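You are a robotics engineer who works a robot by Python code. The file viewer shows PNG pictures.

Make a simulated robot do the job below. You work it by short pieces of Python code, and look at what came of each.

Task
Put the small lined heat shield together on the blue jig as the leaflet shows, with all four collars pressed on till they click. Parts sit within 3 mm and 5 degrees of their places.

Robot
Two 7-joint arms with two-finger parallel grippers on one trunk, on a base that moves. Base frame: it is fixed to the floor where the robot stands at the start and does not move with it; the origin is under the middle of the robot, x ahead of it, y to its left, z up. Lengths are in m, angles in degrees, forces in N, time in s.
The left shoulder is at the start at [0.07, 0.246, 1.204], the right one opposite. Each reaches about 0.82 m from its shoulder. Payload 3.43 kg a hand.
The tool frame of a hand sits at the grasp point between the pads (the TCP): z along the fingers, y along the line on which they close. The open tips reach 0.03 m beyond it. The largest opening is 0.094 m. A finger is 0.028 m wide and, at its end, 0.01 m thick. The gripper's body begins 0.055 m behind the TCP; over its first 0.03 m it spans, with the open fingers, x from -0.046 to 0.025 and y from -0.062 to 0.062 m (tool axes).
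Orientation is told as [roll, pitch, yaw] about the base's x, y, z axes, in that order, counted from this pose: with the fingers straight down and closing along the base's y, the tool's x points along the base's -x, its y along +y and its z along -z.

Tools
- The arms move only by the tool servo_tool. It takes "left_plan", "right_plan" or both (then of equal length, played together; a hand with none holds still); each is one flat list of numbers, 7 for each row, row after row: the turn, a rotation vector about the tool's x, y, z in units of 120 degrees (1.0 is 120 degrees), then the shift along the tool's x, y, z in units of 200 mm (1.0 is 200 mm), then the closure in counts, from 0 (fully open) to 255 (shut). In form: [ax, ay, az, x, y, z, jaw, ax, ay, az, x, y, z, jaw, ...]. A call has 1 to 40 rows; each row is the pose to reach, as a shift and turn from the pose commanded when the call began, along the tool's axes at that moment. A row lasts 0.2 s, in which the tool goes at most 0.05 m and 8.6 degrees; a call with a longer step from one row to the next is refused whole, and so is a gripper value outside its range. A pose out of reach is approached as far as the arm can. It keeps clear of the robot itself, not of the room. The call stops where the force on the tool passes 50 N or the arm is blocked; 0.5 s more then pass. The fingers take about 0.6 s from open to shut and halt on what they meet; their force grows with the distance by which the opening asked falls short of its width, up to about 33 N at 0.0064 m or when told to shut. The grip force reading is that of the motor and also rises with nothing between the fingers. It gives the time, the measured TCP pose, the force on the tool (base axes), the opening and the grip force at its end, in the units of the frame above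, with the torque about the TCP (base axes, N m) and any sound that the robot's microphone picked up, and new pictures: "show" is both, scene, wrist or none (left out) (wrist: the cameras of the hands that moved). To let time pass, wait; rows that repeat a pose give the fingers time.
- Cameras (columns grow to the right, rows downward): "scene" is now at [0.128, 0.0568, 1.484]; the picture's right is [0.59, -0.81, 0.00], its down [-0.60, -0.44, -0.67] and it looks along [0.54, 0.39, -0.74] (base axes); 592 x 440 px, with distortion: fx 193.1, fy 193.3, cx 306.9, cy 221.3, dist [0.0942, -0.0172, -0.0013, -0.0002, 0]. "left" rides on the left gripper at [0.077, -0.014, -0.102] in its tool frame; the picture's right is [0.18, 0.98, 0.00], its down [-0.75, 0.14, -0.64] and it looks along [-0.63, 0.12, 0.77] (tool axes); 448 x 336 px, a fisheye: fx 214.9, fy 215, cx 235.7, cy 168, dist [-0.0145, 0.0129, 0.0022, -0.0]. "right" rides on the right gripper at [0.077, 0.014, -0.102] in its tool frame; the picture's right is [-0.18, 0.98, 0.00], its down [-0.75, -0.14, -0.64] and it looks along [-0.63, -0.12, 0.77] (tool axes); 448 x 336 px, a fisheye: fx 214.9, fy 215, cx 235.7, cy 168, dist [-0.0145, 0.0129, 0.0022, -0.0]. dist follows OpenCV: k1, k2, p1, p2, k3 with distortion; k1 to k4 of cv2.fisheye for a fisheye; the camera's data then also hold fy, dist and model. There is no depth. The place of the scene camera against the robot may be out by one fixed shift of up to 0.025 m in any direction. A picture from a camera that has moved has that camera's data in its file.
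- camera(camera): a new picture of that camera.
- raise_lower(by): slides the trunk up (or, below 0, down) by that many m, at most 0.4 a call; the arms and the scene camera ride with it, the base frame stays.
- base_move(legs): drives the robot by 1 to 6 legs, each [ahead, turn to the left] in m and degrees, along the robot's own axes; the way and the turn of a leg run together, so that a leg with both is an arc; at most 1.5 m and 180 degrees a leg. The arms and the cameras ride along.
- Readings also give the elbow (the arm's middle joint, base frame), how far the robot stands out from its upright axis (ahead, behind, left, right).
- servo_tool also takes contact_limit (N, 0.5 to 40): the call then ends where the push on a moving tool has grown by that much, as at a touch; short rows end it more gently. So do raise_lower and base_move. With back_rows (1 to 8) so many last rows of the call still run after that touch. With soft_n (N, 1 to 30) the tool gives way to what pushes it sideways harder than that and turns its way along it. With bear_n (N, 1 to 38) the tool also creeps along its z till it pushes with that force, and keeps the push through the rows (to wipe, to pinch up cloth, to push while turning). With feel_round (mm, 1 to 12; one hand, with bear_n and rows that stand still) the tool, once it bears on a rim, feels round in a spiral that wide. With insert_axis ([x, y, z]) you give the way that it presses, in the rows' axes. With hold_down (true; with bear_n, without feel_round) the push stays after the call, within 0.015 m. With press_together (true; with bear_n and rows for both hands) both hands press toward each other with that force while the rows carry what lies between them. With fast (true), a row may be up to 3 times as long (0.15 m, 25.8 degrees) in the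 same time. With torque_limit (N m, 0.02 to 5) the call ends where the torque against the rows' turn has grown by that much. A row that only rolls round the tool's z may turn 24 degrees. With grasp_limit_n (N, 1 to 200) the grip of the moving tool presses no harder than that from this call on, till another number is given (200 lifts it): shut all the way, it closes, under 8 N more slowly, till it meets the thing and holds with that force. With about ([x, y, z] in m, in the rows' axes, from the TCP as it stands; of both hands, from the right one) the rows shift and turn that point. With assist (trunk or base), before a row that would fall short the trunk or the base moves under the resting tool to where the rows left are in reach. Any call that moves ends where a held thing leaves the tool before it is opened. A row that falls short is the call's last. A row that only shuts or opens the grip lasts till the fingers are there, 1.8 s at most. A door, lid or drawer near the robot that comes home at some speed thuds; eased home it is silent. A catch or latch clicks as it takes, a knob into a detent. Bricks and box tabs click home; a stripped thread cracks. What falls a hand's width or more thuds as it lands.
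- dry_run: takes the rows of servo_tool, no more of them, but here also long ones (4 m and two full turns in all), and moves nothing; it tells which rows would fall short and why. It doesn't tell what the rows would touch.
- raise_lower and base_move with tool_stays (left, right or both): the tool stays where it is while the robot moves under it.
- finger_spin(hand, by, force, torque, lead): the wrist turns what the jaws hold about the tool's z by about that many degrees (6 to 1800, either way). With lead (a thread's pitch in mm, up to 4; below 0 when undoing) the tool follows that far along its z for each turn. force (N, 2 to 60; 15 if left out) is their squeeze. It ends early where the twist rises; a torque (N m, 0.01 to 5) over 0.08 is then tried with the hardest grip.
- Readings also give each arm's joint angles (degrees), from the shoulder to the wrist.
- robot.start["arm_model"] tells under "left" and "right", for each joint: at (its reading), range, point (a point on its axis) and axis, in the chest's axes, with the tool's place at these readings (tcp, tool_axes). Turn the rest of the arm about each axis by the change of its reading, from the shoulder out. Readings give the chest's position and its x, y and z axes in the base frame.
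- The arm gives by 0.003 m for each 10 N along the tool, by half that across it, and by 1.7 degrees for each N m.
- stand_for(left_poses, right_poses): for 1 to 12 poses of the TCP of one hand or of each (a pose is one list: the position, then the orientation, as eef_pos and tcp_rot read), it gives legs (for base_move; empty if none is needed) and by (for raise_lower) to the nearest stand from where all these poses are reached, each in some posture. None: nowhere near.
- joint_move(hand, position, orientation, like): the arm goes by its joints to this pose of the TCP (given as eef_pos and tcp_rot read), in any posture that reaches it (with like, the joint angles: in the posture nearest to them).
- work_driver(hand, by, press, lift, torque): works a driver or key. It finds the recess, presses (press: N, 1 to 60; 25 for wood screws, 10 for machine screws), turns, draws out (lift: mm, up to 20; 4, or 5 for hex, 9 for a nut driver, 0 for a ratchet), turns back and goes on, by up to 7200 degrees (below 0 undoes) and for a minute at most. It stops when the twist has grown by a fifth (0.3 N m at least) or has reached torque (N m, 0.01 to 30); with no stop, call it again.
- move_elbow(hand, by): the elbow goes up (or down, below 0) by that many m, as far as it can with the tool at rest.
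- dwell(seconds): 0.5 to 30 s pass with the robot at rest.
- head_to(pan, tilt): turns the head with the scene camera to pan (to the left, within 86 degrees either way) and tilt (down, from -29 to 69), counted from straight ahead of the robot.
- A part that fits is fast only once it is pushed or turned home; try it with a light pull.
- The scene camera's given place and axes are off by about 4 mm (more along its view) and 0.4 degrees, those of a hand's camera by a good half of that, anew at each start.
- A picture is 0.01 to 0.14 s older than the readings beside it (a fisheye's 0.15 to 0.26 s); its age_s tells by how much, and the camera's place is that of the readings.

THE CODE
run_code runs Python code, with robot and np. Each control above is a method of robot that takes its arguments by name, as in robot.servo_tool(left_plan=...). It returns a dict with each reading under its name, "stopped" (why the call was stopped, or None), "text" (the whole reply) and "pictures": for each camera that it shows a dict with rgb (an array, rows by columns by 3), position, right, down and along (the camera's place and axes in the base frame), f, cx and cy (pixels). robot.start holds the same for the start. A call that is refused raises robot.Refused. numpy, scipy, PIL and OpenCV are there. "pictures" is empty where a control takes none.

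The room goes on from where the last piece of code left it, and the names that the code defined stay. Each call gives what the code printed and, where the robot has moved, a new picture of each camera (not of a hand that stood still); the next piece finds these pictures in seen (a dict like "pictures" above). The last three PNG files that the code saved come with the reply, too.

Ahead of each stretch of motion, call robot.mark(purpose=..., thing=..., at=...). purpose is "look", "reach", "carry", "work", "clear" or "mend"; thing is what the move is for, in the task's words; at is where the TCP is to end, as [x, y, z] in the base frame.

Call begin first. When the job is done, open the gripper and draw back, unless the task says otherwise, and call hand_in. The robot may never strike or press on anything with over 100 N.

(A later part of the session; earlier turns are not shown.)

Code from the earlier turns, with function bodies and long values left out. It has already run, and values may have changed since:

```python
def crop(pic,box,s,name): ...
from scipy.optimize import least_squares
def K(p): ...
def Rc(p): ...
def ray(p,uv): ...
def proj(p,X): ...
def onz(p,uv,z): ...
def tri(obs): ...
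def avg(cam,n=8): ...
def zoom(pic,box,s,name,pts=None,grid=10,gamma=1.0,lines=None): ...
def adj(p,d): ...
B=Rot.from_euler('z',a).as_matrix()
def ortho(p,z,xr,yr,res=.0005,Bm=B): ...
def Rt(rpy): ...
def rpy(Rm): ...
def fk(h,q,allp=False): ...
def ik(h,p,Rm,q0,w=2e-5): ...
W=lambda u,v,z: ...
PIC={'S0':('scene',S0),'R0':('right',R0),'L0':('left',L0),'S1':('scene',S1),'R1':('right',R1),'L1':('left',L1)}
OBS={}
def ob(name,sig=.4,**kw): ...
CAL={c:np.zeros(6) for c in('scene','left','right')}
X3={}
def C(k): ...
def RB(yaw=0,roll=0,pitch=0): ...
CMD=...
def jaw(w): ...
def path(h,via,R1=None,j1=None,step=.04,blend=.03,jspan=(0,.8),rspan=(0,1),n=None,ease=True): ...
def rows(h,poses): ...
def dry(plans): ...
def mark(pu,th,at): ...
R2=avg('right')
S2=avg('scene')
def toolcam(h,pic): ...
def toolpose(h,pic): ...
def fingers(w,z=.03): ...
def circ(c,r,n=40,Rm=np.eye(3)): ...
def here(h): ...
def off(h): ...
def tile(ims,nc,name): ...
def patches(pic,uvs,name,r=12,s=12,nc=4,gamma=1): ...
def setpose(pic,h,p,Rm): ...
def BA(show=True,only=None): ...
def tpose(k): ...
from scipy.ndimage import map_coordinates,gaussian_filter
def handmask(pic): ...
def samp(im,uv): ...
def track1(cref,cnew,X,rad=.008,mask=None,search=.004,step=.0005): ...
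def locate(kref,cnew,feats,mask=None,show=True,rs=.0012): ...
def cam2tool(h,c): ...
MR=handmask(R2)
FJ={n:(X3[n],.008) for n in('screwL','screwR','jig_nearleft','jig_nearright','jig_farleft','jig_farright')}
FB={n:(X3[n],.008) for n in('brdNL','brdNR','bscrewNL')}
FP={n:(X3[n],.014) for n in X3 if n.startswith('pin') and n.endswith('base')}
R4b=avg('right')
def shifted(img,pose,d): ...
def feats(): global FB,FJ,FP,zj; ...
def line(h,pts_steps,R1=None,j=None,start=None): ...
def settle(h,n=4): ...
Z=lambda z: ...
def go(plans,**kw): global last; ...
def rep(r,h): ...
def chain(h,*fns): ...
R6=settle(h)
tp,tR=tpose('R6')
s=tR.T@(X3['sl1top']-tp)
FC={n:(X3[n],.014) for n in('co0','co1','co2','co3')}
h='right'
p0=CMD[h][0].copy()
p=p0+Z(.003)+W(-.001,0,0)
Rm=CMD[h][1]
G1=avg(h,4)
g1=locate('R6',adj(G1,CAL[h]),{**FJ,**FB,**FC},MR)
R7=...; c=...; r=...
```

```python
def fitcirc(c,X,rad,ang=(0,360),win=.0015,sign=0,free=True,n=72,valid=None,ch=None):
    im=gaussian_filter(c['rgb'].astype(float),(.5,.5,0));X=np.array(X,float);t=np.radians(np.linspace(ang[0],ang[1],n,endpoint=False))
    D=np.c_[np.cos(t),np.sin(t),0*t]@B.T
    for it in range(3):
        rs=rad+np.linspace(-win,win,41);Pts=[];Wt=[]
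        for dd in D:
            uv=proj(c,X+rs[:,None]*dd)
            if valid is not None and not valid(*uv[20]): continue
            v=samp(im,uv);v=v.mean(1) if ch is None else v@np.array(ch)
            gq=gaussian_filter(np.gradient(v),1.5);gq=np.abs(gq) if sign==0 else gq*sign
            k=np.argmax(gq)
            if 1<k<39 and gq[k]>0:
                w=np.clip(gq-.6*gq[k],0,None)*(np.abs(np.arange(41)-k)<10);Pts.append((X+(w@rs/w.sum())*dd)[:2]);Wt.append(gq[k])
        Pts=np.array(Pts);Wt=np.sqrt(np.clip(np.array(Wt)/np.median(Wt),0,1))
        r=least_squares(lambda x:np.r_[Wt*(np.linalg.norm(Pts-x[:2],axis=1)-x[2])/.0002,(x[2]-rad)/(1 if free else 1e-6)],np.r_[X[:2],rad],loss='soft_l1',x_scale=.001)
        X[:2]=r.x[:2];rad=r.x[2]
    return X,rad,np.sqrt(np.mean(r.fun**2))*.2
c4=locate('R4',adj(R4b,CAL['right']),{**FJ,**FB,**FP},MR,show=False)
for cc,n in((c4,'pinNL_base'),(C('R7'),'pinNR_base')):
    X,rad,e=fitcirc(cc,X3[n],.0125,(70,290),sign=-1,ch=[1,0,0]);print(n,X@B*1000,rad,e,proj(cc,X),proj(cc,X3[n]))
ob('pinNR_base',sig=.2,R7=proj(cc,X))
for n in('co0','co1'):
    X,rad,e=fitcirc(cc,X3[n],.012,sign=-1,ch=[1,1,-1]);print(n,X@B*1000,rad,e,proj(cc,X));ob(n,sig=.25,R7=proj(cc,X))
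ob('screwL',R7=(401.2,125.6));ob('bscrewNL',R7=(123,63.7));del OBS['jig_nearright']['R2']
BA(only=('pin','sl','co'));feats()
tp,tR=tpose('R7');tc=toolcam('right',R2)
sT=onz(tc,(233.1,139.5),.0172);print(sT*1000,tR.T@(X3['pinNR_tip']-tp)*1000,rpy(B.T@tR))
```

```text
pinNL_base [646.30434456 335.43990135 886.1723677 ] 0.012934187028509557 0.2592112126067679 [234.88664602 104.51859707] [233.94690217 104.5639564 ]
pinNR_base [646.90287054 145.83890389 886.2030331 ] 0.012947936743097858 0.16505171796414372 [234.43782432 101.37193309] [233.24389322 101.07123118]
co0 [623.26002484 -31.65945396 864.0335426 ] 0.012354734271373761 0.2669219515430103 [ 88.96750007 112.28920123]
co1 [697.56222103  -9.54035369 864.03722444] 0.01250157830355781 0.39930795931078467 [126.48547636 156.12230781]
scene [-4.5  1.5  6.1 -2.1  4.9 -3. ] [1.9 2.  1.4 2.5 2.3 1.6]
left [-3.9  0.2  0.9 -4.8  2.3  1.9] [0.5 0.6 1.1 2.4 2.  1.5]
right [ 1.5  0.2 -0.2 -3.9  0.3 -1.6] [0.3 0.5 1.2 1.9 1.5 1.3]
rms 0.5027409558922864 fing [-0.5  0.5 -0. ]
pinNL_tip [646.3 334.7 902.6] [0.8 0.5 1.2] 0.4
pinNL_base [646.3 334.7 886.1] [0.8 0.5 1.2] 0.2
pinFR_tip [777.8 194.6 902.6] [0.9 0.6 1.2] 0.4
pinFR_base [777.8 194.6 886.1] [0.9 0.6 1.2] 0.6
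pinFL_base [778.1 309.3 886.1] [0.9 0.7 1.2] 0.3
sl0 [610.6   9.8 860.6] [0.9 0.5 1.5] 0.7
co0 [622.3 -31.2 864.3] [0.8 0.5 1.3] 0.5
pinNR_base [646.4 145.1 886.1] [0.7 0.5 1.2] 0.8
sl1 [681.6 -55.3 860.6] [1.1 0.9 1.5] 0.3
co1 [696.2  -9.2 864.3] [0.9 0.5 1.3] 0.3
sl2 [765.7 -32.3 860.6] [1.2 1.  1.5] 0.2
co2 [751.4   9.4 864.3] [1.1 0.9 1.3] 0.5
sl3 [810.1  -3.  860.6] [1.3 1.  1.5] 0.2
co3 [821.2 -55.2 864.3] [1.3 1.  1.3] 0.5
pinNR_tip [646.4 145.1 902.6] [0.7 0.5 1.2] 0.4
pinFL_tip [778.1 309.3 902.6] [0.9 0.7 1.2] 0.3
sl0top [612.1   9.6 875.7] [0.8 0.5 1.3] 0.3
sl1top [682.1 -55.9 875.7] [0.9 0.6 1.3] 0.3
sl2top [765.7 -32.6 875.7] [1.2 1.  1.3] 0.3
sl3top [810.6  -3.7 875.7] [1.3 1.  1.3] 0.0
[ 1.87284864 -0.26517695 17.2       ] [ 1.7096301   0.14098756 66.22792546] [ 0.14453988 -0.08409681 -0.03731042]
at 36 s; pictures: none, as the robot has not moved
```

```python
def seat(k,pin,sT,name):
    h='right';tp,tR=tpose(k)
    bot=tp+tR@np.array([sT[0]+.0001,-.0001,sT[2]+.0207]);d=X3[pin+'_tip']-bot;print(d@B*1000)
    p=CMD[h][0]+d
    mark('carry',name,p-Z(.0165))
    r=go({h:line(h,[(p+Z(.016),.005),(p+Z(.003),.0045),(p-Z(.003),.002),(p-Z(.014),.003),(p-Z(.0185),.0015)])},contact_limit=6)
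    Rn=settle(h)
    g=locate(k,adj(Rn,CAL['right']),{**FJ,**FB,**FC},MR,show=False);tp5,tR5=cam2tool(h,g);e=tR5.T@(X3[pin+'_base']-tp5)
    print(tp5@B*1000,'pin base in tool',e*1000,'gap',(e[2]-sT[2]-.0207)*1000)
    zoom(Rn,(195,85,275,175),8,'b.png',gamma=.7)
    return e[2]-sT[2]-.0207
gap=seat('R7','pinNR',sT,'second sleeve')
```

```text
[  0.30235926   0.31059487 -28.32577098]
right t 40.1 meas [648.8 144.  924.1] cmd [646.7 145.3 924.1] rot [ 0.1 -0.1 -0. ] F [ 0.4 -0.4 -0.2] T [-0.02 -0.01 -0.01] open 0.0127 32.8 q [123.3, 25.7, 41.1, 123.6, 86.5, 56.0, -114.4] chest z 1.2049 stop stopped in row 16 (right hand): the force on the tool changed by as much as was asked; the commanded pose now 
  settled [648.  145.8 925. ] eef [648.8 144.  924.1] F [-0.2 -0.1  0.7]
[648.09915051 144.66635723 924.3737721 ] pin base in tool [ 1.78933795  0.37181174 38.26622107] gap 0.3662210691484403
at 41 s; pictures: scene, right, b.png
```

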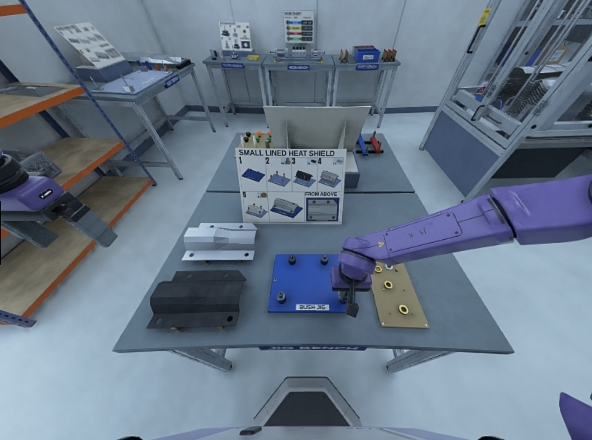

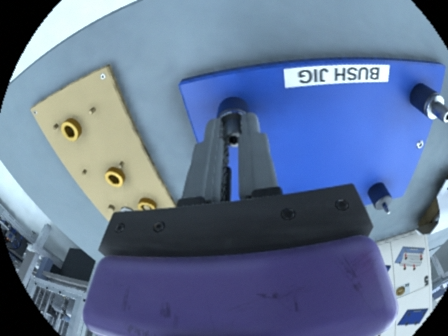

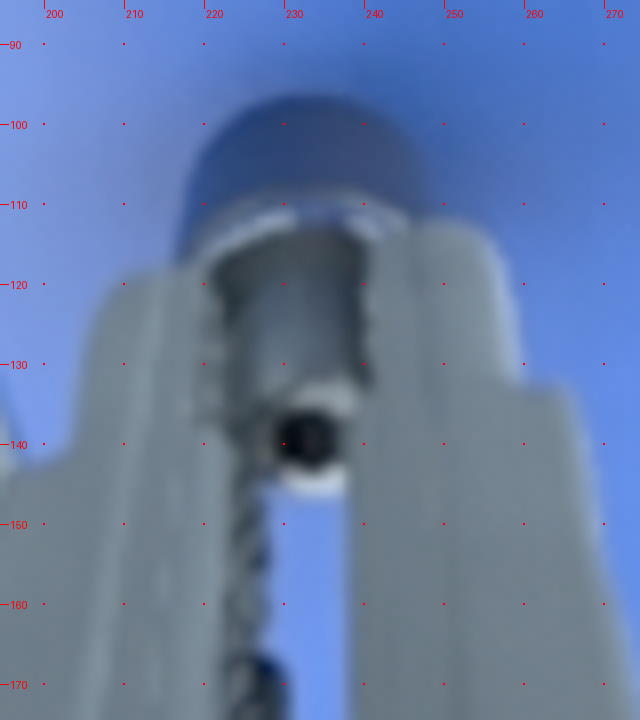

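```python
h='right';p=CMD[h][0].copy()
mark('clear','second sleeve',p+Z(.03))
go({h:[[p,CMD[h][1],jaw(.027)]]})
tg=W(.7657-.0017,-.0326+.0006,.8955)
mark('reach','third sleeve',tg)
pl={h:path(h,[np.r_[p[:2],.972],np.r_[tg[:2],.962],tg],RB(0),blend=.03)};dry(pl)
r=go(pl)
R8=settle(h);PIC['R8']=(h,R8);c=C('R8')
patches(R8,{n:proj(c,X3[n]) for n in('sl2top','sl3top','co1','co2','screwR','pinFR_tip')},'a.png',r=24,s=9,nc=3)
```

```text
right t 41.1 meas [649.  143.9 924. ] cmd [646.7 145.3 924.1] rot [ 0.1 -0.1 -0. ] F [-0.   0.9 -0.2] T [-0.02  0.01 -0.04] open 0.0267 0.1 q [123.2, 25.7, 41.1, 123.6, 86.6, 56.0, -114.4] chest z 1.205 stop 
    {'left_mean force': [-0.07, -0.24, 0.08], 'right_mean force': [-0.43, 0.07, 0.31]}
every row is in reach
right t 43.8 meas [765.8 -33.2 896.2] cmd [764.  -32.  895.5] rot [ 0.1 -0.2 -0.1] F [-0.5  0.6  0. ] T [-0.02  0.    0.  ] open 0.0267 0.1 q [119.7, 43.2, 30.1, 100.9, 93.0, 58.7, -156.3] chest z 1.2048 stop 
  settled [765.5 -32.  895.6] eef [765.7 -33.  896. ] F [ 0.1 -0.1 -0.2]
at 44 s; pictures: scene, right, a.png
```

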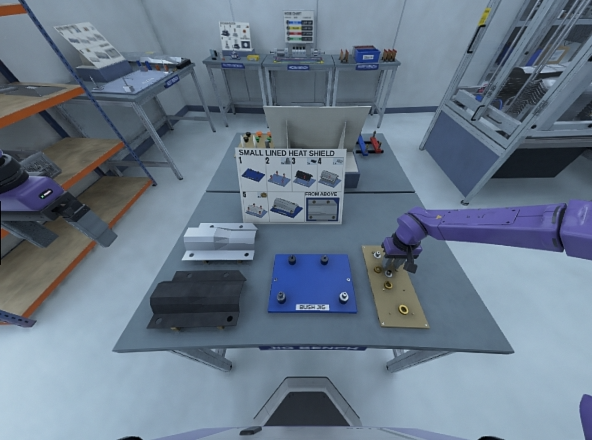

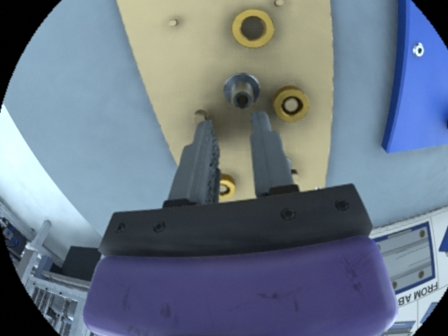

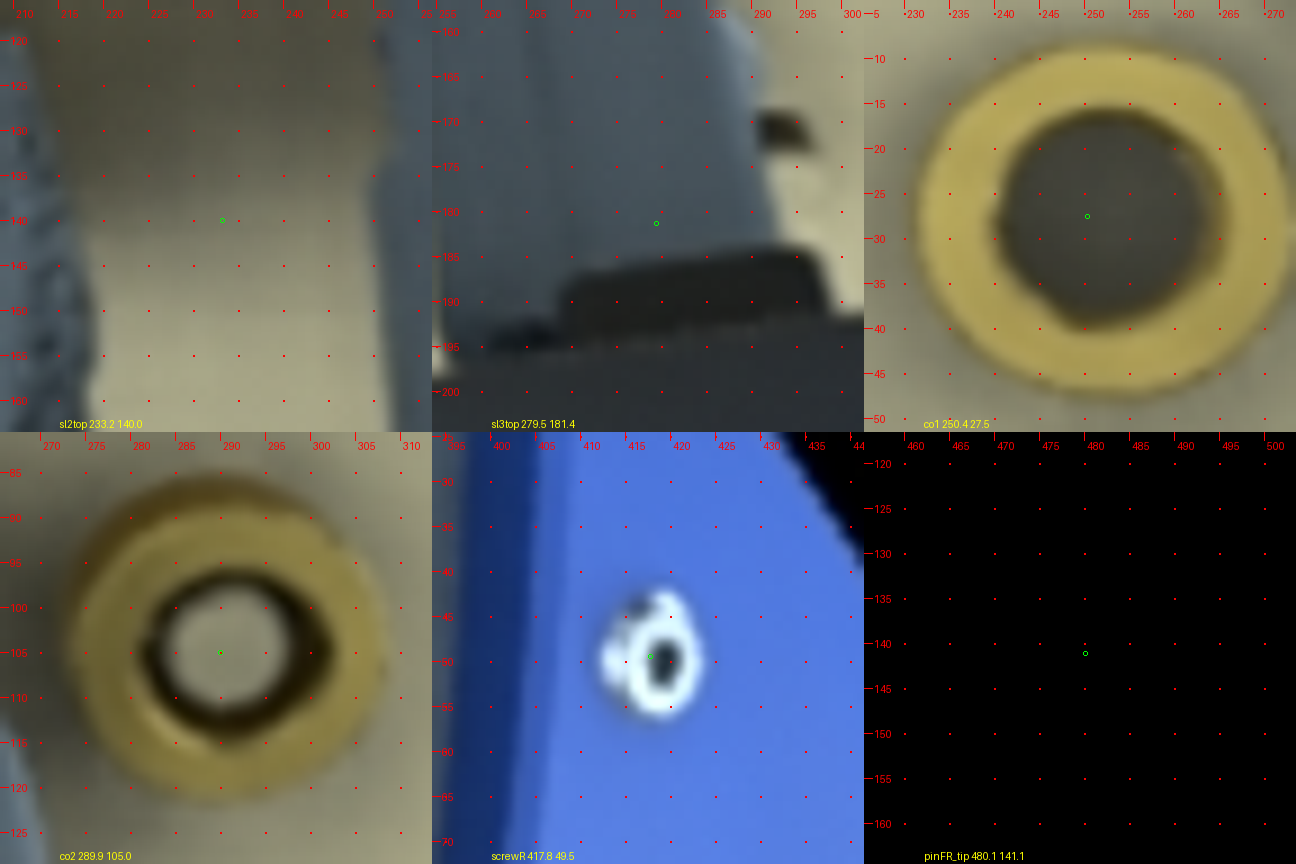

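```python
for n in('co1','co2'):
    X,rad,e=fitcirc(c,X3[n]+W(0,.001,0),.0125,sign=-1,ch=[.5,.5,-1],win=.002);print(n,X@B*1000,rad,e,proj(c,X));ob(n,sig=.4,R8=proj(c,X) if n=='co1' else (291.3,105.2))
ob('screwR',R8=(419.3,50.1))
BA(show=False);feats();c=C('R8');print(tpose('R8')[0]@B*1000)
S3=avg('scene');c3=adj(S3,CAL['scene'])
a=zoom(R7,(105,165,175,215),8,None,pts=[proj(C('R7'),X3[n]) for n in('sl2top','co2')])
b=zoom(R8,(185,60,275,135),7,None)
d=zoom(S3,(355,238,425,300),8,None,pts=[proj(c3,X3[n]) for n in('sl2top','sl3top','co2','co3')])
e=zoom(S2,(355,238,425,300),8,None,pts=[proj(c3,X3[n]) for n in('sl2top','sl3top','co2','co3')])
tile([a,b,e,d],2,'a.png')
```

```text
co1 [696.77723341  -8.02731631 864.27420612] 0.012248789034647845 0.07423749468858602 [252.56308923  28.07179814]
co2 [751.68320886  10.2806643  864.27315985] 0.012462871560574849 0.35566089714199123 [291.20436107 105.21177628]
[765.21626739 -32.93089035 895.28444887]
at 44 s; pictures: a.png
```

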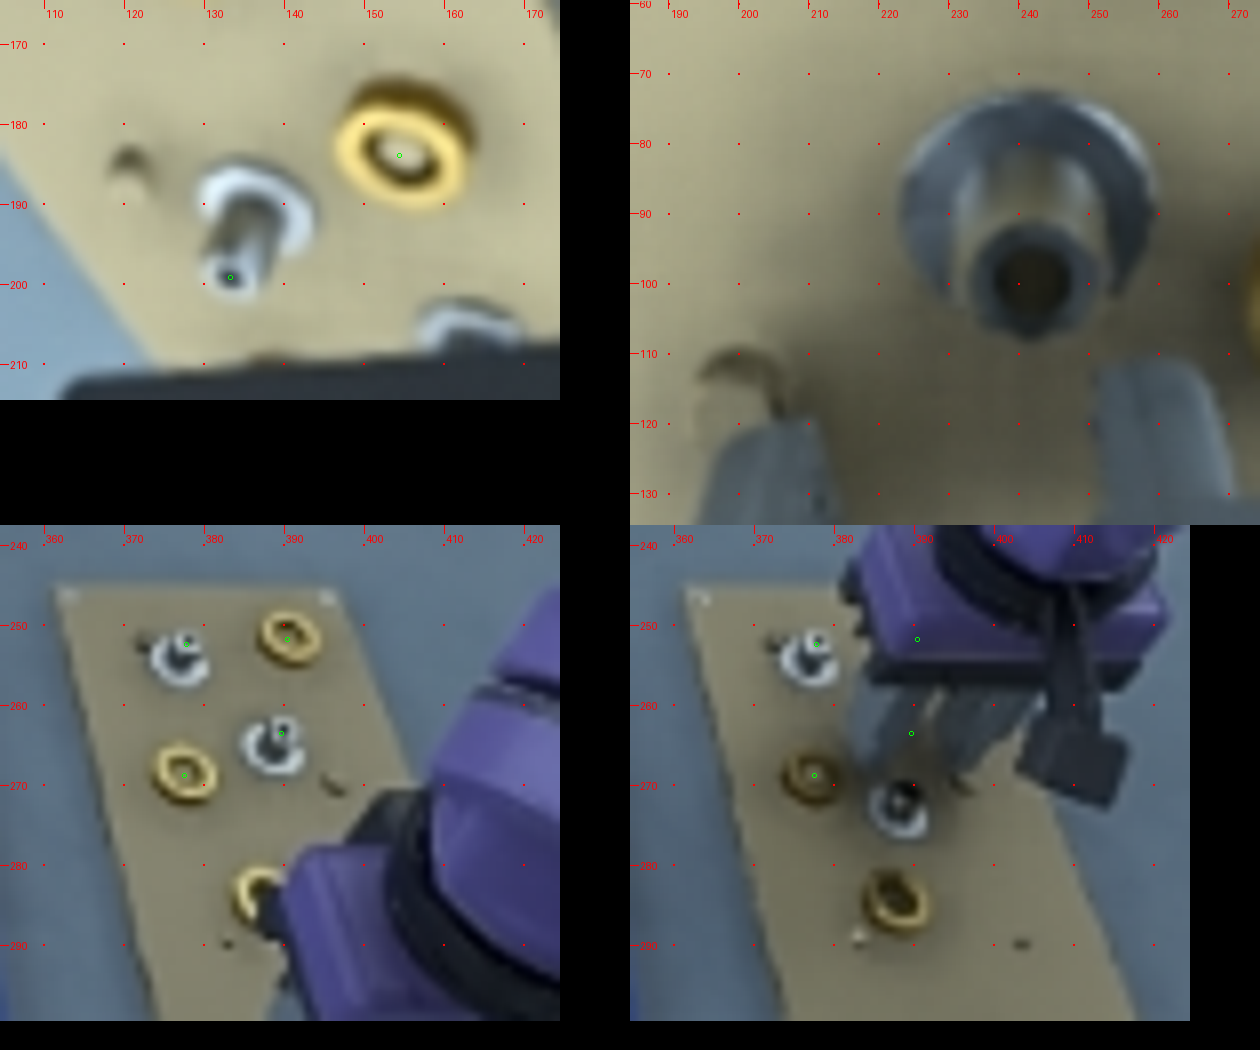

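```python
h='right'
X=onz(C('R8'),(242.3,99.7),X3['sl2top'][2]);Xf,rad,e=fitcirc(C('R8'),np.r_[X[:2],.8585],.012,(80,280));print(X@B*1000,Xf@B*1000,rad,e)
tp,tR=tpose('R8');d=X+Z(.019)-tp;print(d@B*1000)
p0=CMD[h][0].copy();db=d@B
mark('reach','third sleeve',p0+d)
r=go({h:path(h,[p0+W(-.002,db[1],.002),p0+d],j1=jaw(.021),step=.008,blend=.006,jspan=(0,.2))})
R9=settle(h)
FC={n:(X3[n],.014) for n in('co0','co1','co2','co3')}
g=locate('R8',adj(R9,CAL[h]),{**FJ,**FB,**FC},MR);tp,tR=cam2tool(h,g);print(tp@B*1000,tR.T@(X-tp)*1000)
zoom(R9,(195,95,275,175),8,'b.png',lines=[proj(g,circ(X,.0033))])
```

```text
[737.55179619 -22.55590888 875.75239923] [738.22035157 -23.00248096 858.5       ] 0.012174408878798912 0.27108765860863365
[-27.6644712   10.37498147  -0.53204963]
right t 46.0 meas [739.1 -21.4 895.8] cmd [736.3 -21.6 895. ] rot [ 0.2 -0.3 -0.1] F [1.8 0.  2.4] T [ 0.07 -0.12 -0.06] open 0.0207 0.1 q [122.7, 44.7, 28.3, 108.0, 89.3, 57.1, -149.9] chest z 1.2048 stop 
  settled [739.3 -21.  896.9] eef [738.9 -21.4 895.8] F [ 2.3 -0.1  2.7]
shift [-1.28 -1.55  0.05] rot [-0.    0.01 -0.01] [(('screwR', (0.97)), [(0.1), (0.0)]), (('jig_farright', (0.98)), [(-0.1), (-0.0)])]
[737.94311975 -22.57293953 896.91898267] [ 0.50887426 -0.08016041 21.16393867]
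at 46 s; pictures: scene, right, b.png
```

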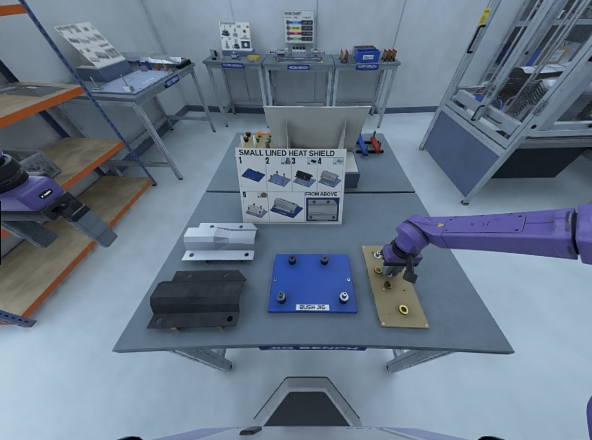

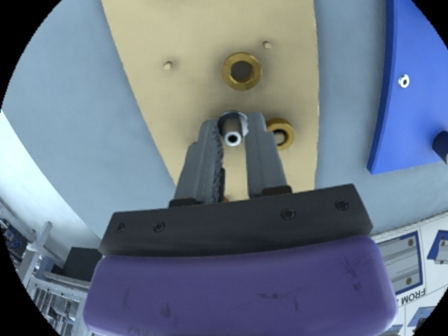

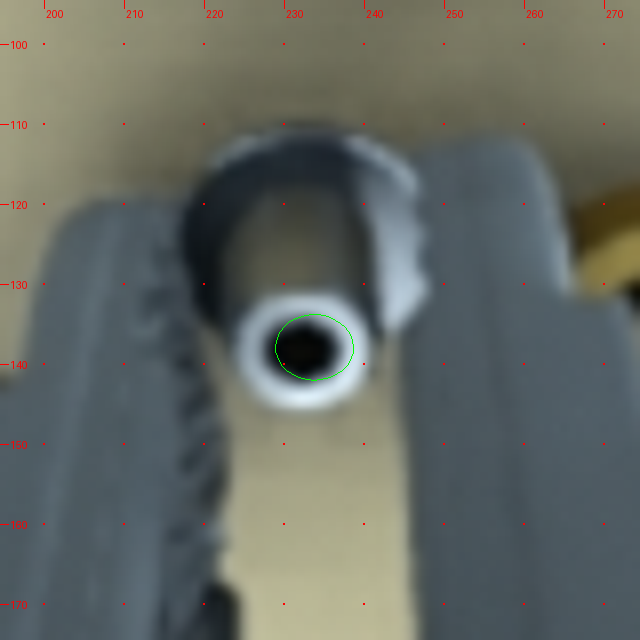

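```python
h='right';p=CMD[h][0]+W(.0003,-.0009,.001);Rm=CMD[h][1]
mark('reach','third sleeve',p)
r=go({h:[[p,Rm,jaw(.017)],[p,Rm,255]]})
G2=avg(h,4);PIC['R9']=(h,R9);
g2=locate(g,adj(G2,CAL[h]),{**FJ,**FB,**FC,'peg':(W(.682,-.056,.856),.008),'peg2':(W(.682,.008,.856),.008)},MR);tp,tR=cam2tool(h,g2);print(tp@B*1000);dep2=tp[2]-X3['sl2top'][2]
if .006<r['right_opening']<.015:
    tg=W(.7781-.001,.3093+.0005,.976)
    mark('carry','third sleeve',W(.7781,.3093,.927))
    r=go({h:chain(h,lambda:line(h,[(p+Z(.01),.01)]),lambda:path(h,[p+Z(.08),tg],blend=.04))})
    R10=settle(h);PIC['R10']=(h,R10);c=C('R10')
    a=zoom(G2,(205,80,265,160),9,None,gamma=.7);b=zoom(R10,(205,80,265,160),9,None,gamma=.7,pts=[proj(c,X3[n]) for n in X3 if n.startswith('pin')]);tile([a,b],2,'a.png')
    patches(R10,{n:proj(c,X3[n]) for n in('screwL','screwR','pinFR_tip','pinFR_base','hFR','sh_hNR')},'b.png',r=15,s=12,nc=3)
del PIC['R9']
```

```text
right t 47.1 meas [737.8 -23.8 897.4] cmd [736.6 -22.5 896. ] rot [ 0.3 -0.3 -0.1] F [-0.2 -0.5  1.1] T [-0.01  0.01 -0.01] open 0.0128 33.3 q [122.8, 44.9, 28.1, 108.1, 89.3, 57.1, -150.0] chest z 1.2047 stop 
shift [-1.06 -1.68  0.79] rot [ 0.02 -0.   -0.02] [(('screwR', (0.99)), [(0.1), (-0.1)]), (('jig_farright', (1.0)), [(-0.0), (0.1)]), (('co1', (0.96)), [(-0.3), (0.1)]), (('peg', (0.96)), [(0.1), (-0.2)]), (('peg2', (0.95)), [(0.0), (0.1)])]
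[736.65529647 -23.23125819 896.77574324]
right t 50.5 meas [778.8 309.3 975.2] cmd [777.1 309.8 976. ] rot [ 0.2 -0.3 -0.1] F [ 0.6 -0.6  0.6] T [-0.03 -0.   -0.04] open 0.0128 33.1 q [112.3, -2.9, 54.2, 74.7, 103.5, 75.1, -138.7] chest z 1.2044 stop 
  settled [778.1 309.5 975.1] eef [778.9 309.4 975.1] F [ 0.2 -0.3 -0.1]
at 51 s; pictures: scene, right, a.png, b.png
```

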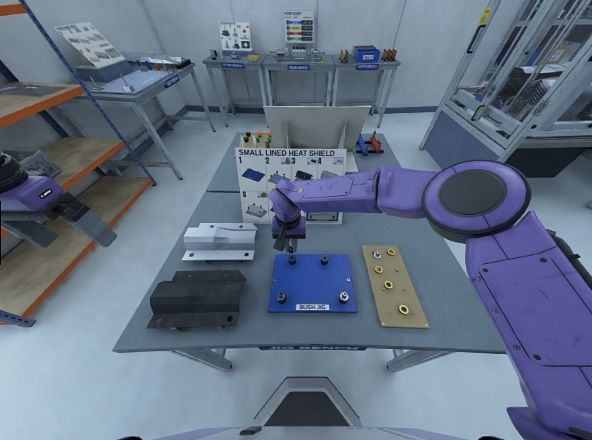

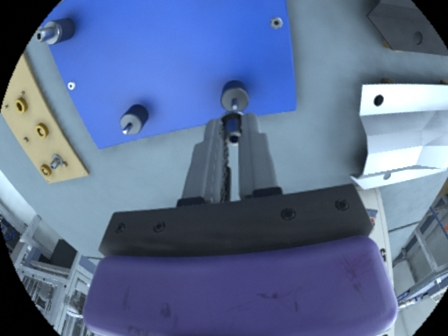

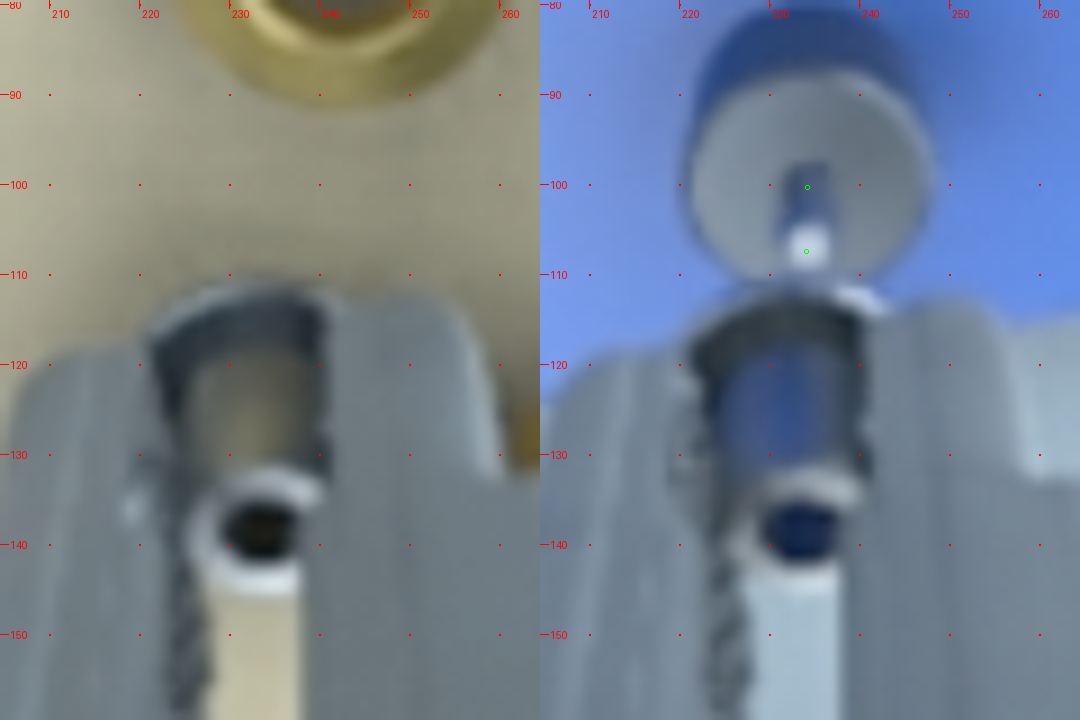

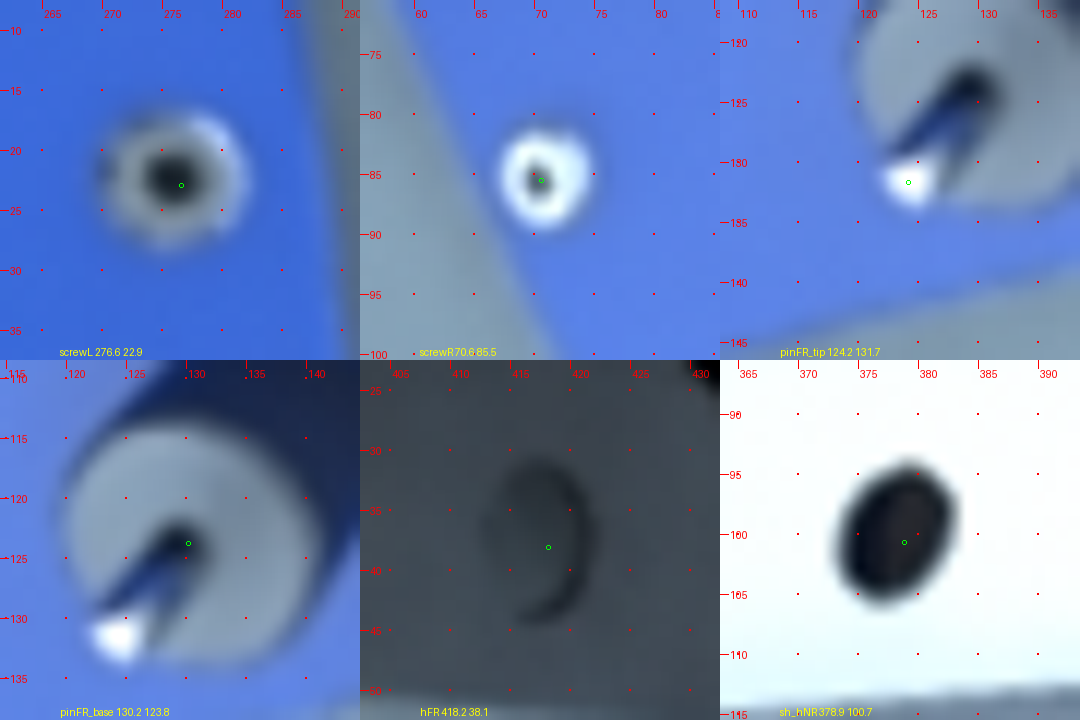

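```python
ob('pinFL_tip',sig=.2,R10=(234.3,107));ob('pinFL_base',sig=.3,R10=(234.6,99.9));ob('screwL',sig=.3,R10=(275.8,22.3));ob('screwR',sig=.3,R10=(70.4,85.5));ob('pinFR_tip',sig=.3,R10=(124.1,131.7));ob('pinFR_base',R10=(130.3,124));ob('hFR',R10=(417.5,37.6));ob('sh_hNR',sig=.25,R10=(378.2,99.8))
BA(only=('pin','sl3','co'));feats()
tc=toolcam('right',R2);sT=onz(tc,(233.4,138.4),dep2);print(sT*1000)
gap=seat('R10','pinFL',sT,'third sleeve')
Sx=avg('scene',4);cx=adj(Sx,CAL['scene']);zoom(Sx,(355,238,425,320),8,'a.png',pts=[proj(cx,X3[n]) for n in('sl3top','co0','co1','co2','co3')])
```

```text
scene [-4.6  1.5  6.3 -2.2  4.7 -3.4] [1.9 2.  1.4 2.5 2.2 1.5]
left [-3.9  0.2  0.9 -4.7  2.7  1.6] [0.5 0.6 1.1 2.3 2.  1.5]
right [ 1.5  0.2 -0.3 -4.2  0.7 -1.5] [0.3 0.5 1.2 1.9 1.3 1.2]
rms 0.5040177661232028 fing [-0.5  0.5 -0. ]
pinNL_tip [646.2 334.6 902.7] [0.7 0.5 1.2] 0.5
pinNL_base [646.2 334.6 886.2] [0.7 0.5 1.2] 0.2
pinFR_tip [778.  194.8 902.7] [0.8 0.5 1.2] 0.4
pinFR_base [778.  194.8 886.2] [0.8 0.5 1.2] 0.6
pinFL_base [778.1 309.9 886.2] [0.8 0.5 1.2] 0.6
co0 [622.3 -31.  864.3] [0.7 0.5 1.2] 0.5
pinNR_base [646.4 145.3 886.2] [0.7 0.4 1.2] 0.8
co1 [696.4  -9.  864.3] [0.8 0.5 1.2] 0.2
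co2 [751.3   9.4 864.3] [0.9 0.6 1.2] 0.5
sl3 [810.1  -2.7 860.7] [1.2 0.9 1.5] 0.2
co3 [821.2 -55.  864.3] [1.2 1.  1.2] 0.4
pinNR_tip [646.4 145.3 902.7] [0.7 0.4 1.2] 0.4
pinFL_tip [778.1 309.9 902.7] [0.8 0.5 1.2] 0.3
sl3top [810.6  -3.4 875.7] [1.2 1.  1.3] 0.0
[ 0.30737628 -0.40441716 21.02334401]
[ -0.00963613   0.1730175  -31.0495093 ]
right t 54.6 meas [778.6 309.  929. ] cmd [777.1 310.  926.5] rot [ 0.2 -0.3 -0.1] F [ 0.1 -0.7  0.3] T [-0.01 -0.03  0.02] open 0.0128 33.2 q [106.6, -4.4, 52.4, 72.6, 101.4, 71.0, -136.4] chest z 1.2044 stop 
  settled [778.5 310.9 928.8] eef [778.6 309.  929. ] F [-0.  -0.1  2. ]
[778.35325007 310.42647646 928.27924568] pin base in tool [ 0.48596899 -0.72384583 42.05695004] gap 0.3336060244015677
at 55 s; pictures: scene, right, b.png, a.png
```

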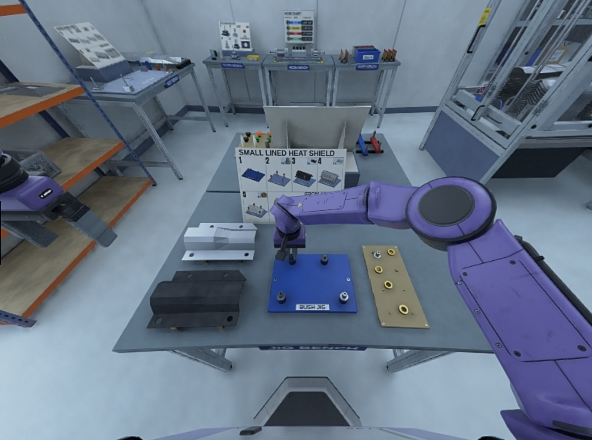

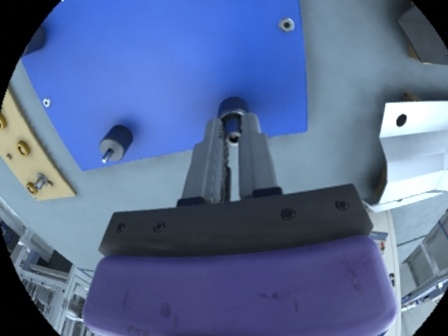

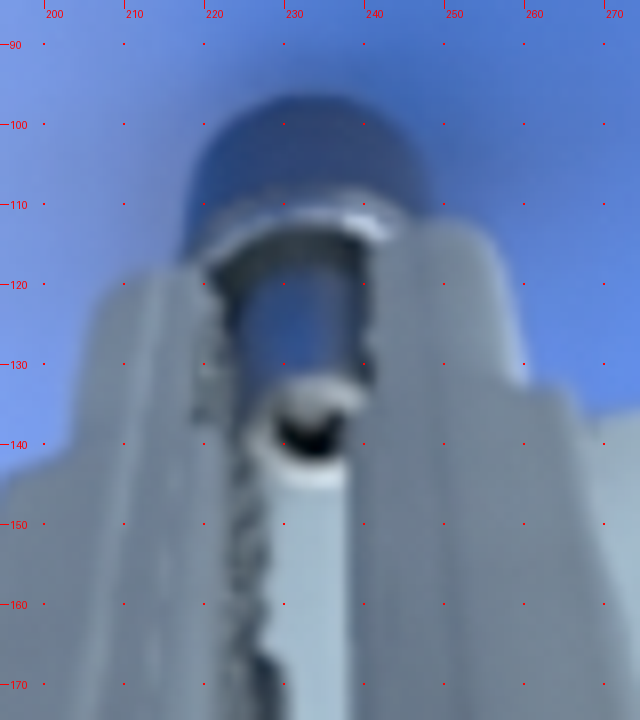

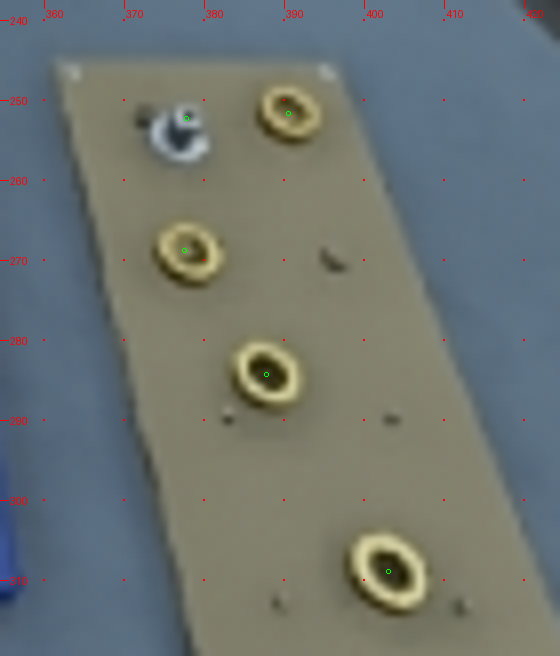

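```python
h='right';p=CMD[h][0].copy()
mark('clear','third sleeve',p+Z(.03))
go({h:[[p+Z(.001),CMD[h][1],jaw(.027)]]})
tg=W(.8106-.003,-.0034+.0008,.8992)
mark('reach','fourth sleeve',tg)
pl={h:path(h,[np.r_[p[:2],.972],np.r_[tg[:2],.962],tg],RB(0),blend=.03)};dry(pl)
r=go(pl)
R11=settle(h);PIC['R11']=(h,R11);c=C('R11')
patches(R11,{n:proj(c,X3[n]) for n in('sl3top','co2','co3','screwR','jig_farright','pinFR_base')},'a.png',r=24,s=9,nc=3)
```

```text
right t 55.7 meas [777.7 309.6 928.7] cmd [777.1 310.  927.5] rot [ 0.3 -0.3 -0.1] F [-0.  -0.7  0.1] T [0.01 0.02 0.  ] open 0.0267 0.0 q [106.6, -4.4, 52.4, 72.9, 101.3, 70.8, -136.2] chest z 1.2053 stop 
every row is in reach
right t 59.0 meas [810.2  -3.9 901. ] cmd [807.6  -2.6 899.2] rot [ 0.1 -0.1 -0. ] F [-0.5  0.3  0.4] T [-0.02 -0.01 -0.02] open 0.0267 0.1 q [113.8, 35.6, 36.1, 90.0, 97.4, 62.1, -159.8] chest z 1.2052 stop 
  settled [809.1  -4.5 900.4] eef [810.1  -3.7 900.8] F [-0.3  0.1 -0.2]
at 60 s; pictures: scene, right, a.png
```

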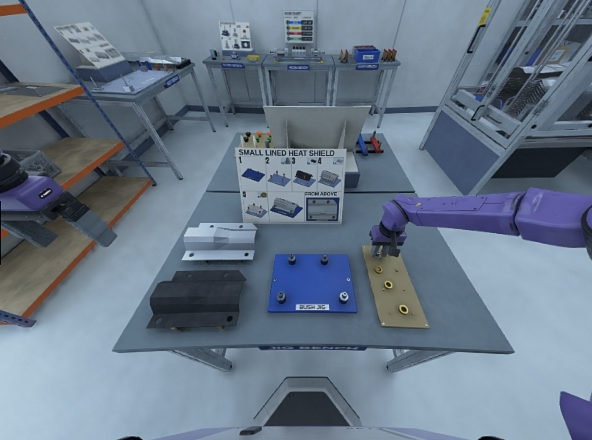

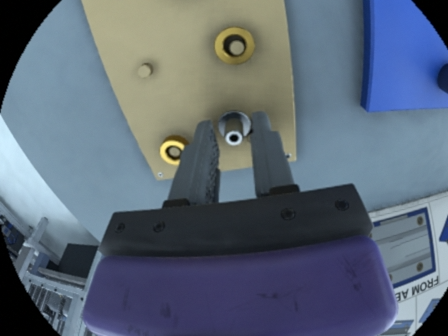

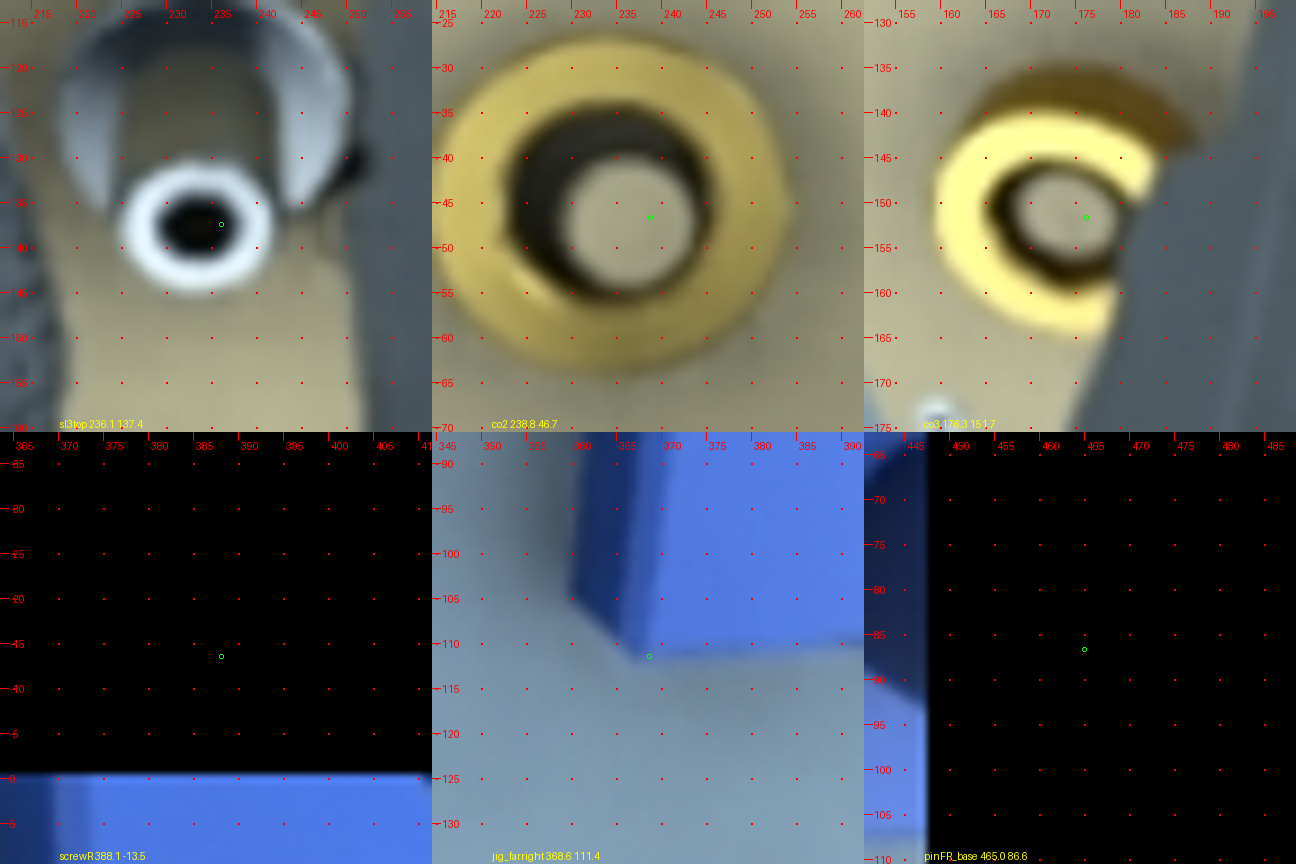

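```python
ob('sl3top',sig=.2,R11=(233.6,137.6));ob('co2',sig=.4,R11=(236.4,47.3));ob('co3',sig=.4,R11=(173.9,152.2));ob('jig_farright',sig=.7,R11=(367.2,111.7))
BA(show=False);feats();h='right'
tp,tR=tpose('R11');s=tR.T@(X3['sl3top']-tp);print(tp@B*1000,s*1000)
CO2,rad,e=fitcirc(C('R11'),onz(C('R11'),(234.3,45.2),X3['co2'][2]),.0123,sign=-1,ch=[.5,.5,-1]);print(CO2@B*1000,rad,e)
p=CMD[h][0]+tR@np.array([0,s[1],s[2]-.0228]);Rm=CMD[h][1]
mark('reach','fourth sleeve',p)
r=go({h:[[p,Rm,jaw(.022)],[p,Rm,jaw(.017)],[p,Rm,255]]})
G3=avg(h,4)
FC={n:(X3[n],.014) for n in('co0','co1','co2','co3')}
g3=locate('R11',adj(G3,CAL[h]),{**FJ,**FB,**FC,'peg':(W(.752,-.057,.863),.008)},MR);tp,tR=cam2tool(h,g3);print(tp@B*1000);dep3=tp[2]-X3['sl3top'][2]
if .006<r['right_opening']<.015:
    tg=W(.778-.002+s[0],.1948+.0005,.976)
    mark('carry','fourth sleeve',W(.778,.1948,.929))
    r=go({h:chain(h,lambda:line(h,[(p+Z(.014),.007)]),lambda:path(h,[p+Z(.077),tg],blend=.04))})
    R12=settle(h);PIC['R12']=(h,R12);c=C('R12')
    a=zoom(G3,(205,80,265,160),9,None,gamma=.7);b=zoom(R12,(205,80,265,160),9,None,gamma=.7,pts=[proj(c,X3[n]) for n in X3 if n.startswith('pin')]);tile([a,b],2,'a.png')
    patches(R12,{n:proj(c,X3[n]) for n in('screwL','screwR','co0','co1','co3','sh_hNR')},'b.png',r=15,s=12,nc=3)
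```

```text
[809.11498395  -3.29649372 900.21839539] [-1.26090021 -0.58855865 24.54157215]
[749.93760481   7.94624793 864.26693907] 0.012302028549880877 0.10320887169878211
right t 60.5 meas [810.6  -4.  900.2] cmd [807.6  -3.2 897.5] rot [ 0.  -0.1 -0.1] F [-0.5 -0.1  2. ] T [-0.04  0.03  0.01] open 0.0128 32.6 q [113.6, 35.6, 36.1, 89.9, 97.4, 61.9, -159.8] chest z 1.2052 stop 
    {'left_mean force': [-0.19, -0.02, 0.17], 'right_mean force': [0.15, -0.31, 0.7]}
shift [-0.84  0.05 -0.02] rot [ 0.04 -0.01 -0.09] [(('jig_farright', (1.0)), [(-0.1), (0.3)]), (('co2', (0.99)), [(-0.0), (0.0)]), (('peg', (0.99)), [(0.0), (-0.5)])]
[808.96826576  -3.47460268 898.84760607]
right t 63.2 meas [776.3 195.7 976.2] cmd [774.7 195.3 976. ] rot [ 0.1 -0.1 -0.1] F [-1.1  0.7 -0.6] T [0.02 0.04 0.01] open 0.0128 33.3 q [117.9, 14.9, 49.1, 92.2, 100.8, 70.1, -140.3] chest z 1.2057 stop 
  settled [776.4 197.3 975.9] eef [776.3 196.1 976.2] F [-0.  -0.  -0.2]
at 64 s; pictures: scene, right, a.png, b.png
```

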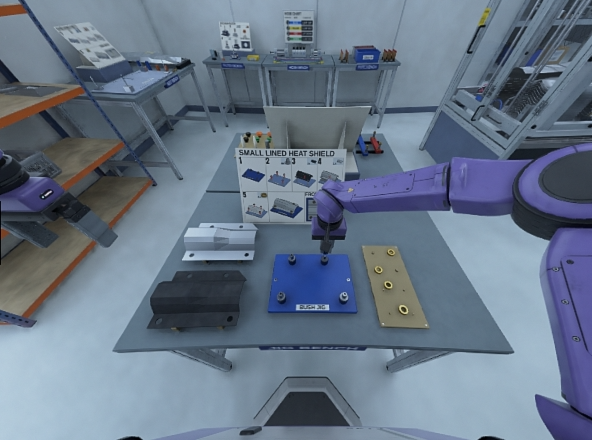

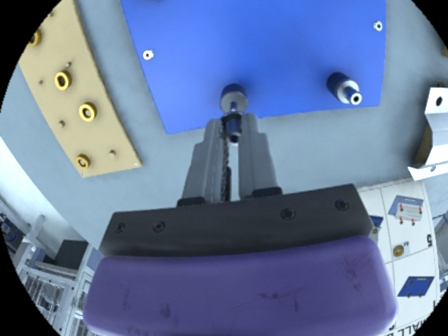

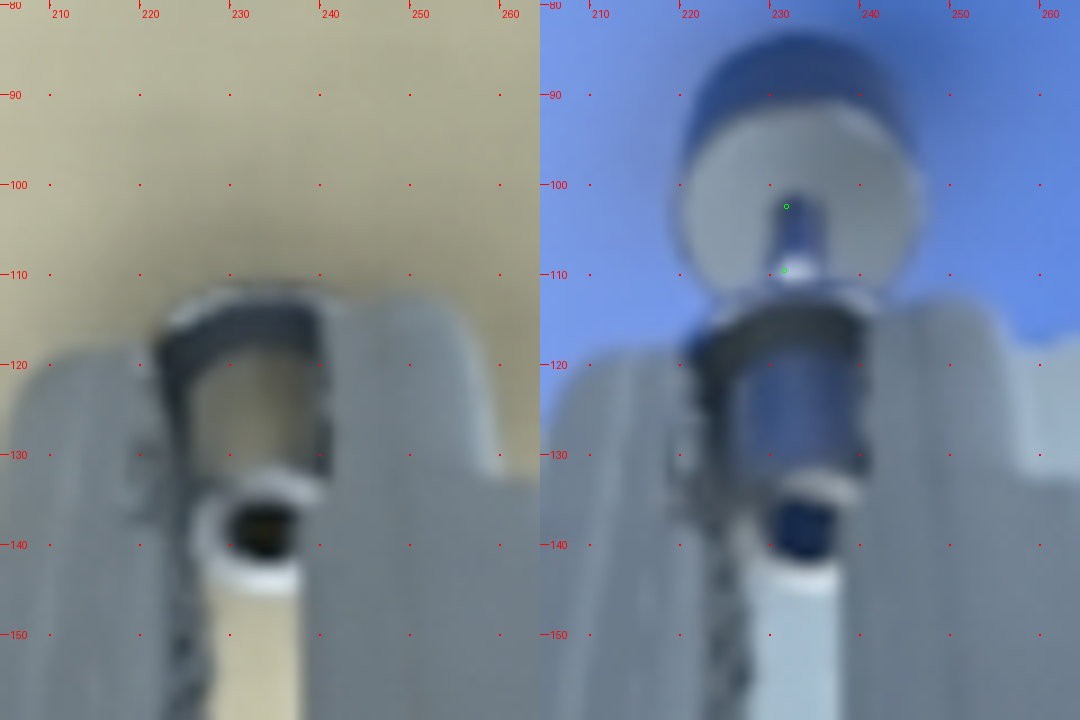

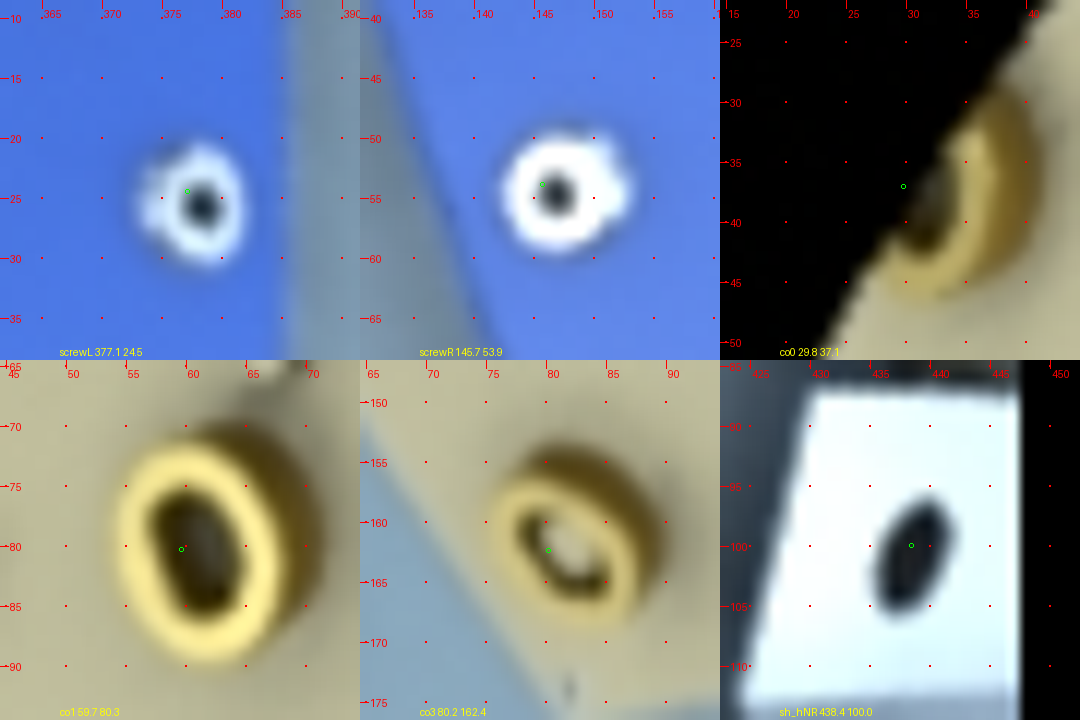

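```python
ob('pinFR_tip',sig=.3,R12=(232.9,110.3));ob('pinFR_base',sig=.3,R12=(233.3,103.2));ob('screwL',sig=.3,R12=(378.3,25.8));ob('screwR',sig=.25,R12=(146.9,54.7));ob('co1',R12=(60.9,80.6));ob('co3',R12=(81.3,162.8));ob('sh_hNR',sig=.3,R12=(438.7,100.9))
BA(only=('pin','co'));feats()
tc=toolcam('right',R2);sT=onz(tc,(233.7,138.4),dep3);print(sT*1000)
gap=seat('R12','pinFR',sT,'fourth sleeve')
S4=avg('scene');c4=adj(S4,CAL['scene']);zoom(S4,(140,215,265,335),8,'a.png',pts=[proj(c4,X3[n]) for n in X3 if n.startswith(('h','sh_h'))],gamma=.75)
```

```text
scene [-5.   1.6  6.1 -2.   5.3 -3.3] [1.9 2.  1.4 2.5 2.2 1.5]
left [-3.9  0.2  1.  -5.   2.6  1.8] [0.5 0.6 1.1 2.3 2.  1.4]
right [ 1.6  0.1 -0.3 -4.5  0.3 -1.5] [0.3 0.5 1.2 1.8 1.3 1.2]
rms 0.49899908875526616 fing [-0.5  0.5 -0. ]
pinNL_tip [646.4 334.7 902.6] [0.7 0.5 1.2] 0.5
pinNL_base [646.4 334.7 886.1] [0.7 0.5 1.2] 0.2
pinFR_tip [778.1 194.6 902.6] [0.8 0.4 1.2] 0.3
pinFR_base [778.1 194.7 886. ] [0.8 0.4 1.2] 0.6
pinFL_base [778.4 309.9 886.1] [0.8 0.5 1.2] 0.6
co0 [622.4 -31.2 864.1] [0.7 0.5 1.2] 0.5
pinNR_base [646.5 145.3 886.1] [0.7 0.4 1.2] 0.8
co1 [696.6  -9.2 864.1] [0.7 0.4 1.2] 0.2
co2 [751.6   9.3 864.1] [0.8 0.5 1.2] 0.5
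co3 [821.6 -55.8 864.1] [1.  0.7 1.2] 0.5
pinNR_tip [646.5 145.3 902.6] [0.7 0.4 1.2] 0.4
pinFL_tip [778.4 309.9 902.6] [0.8 0.5 1.2] 0.3
[-1.05953123 -0.47626443 23.1714336 ]
[  1.79513479  -1.69831649 -29.49056208]
right t 67.4 meas [777.4 194.  930.6] cmd [776.5 193.6 928. ] rot [ 0.1 -0.1 -0. ] F [-0.7  2.8  1.3] T [ 0.09 -0.02  0.  ] open 0.0128 32.8 q [112.4, 13.8, 47.6, 90.2, 98.5, 65.6, -137.9] chest z 1.2057 stop 
  settled [777.8 193.7 931.6] eef [777.3 194.1 930.6] F [-0.3  2.5  2.7]
[777.21462571 194.63059343 930.35003553] pin base in tool [-0.82831154 -0.07822489 44.30225601] gap 0.430822413763559
at 68 s; pictures: scene, right, b.png, a.png
```

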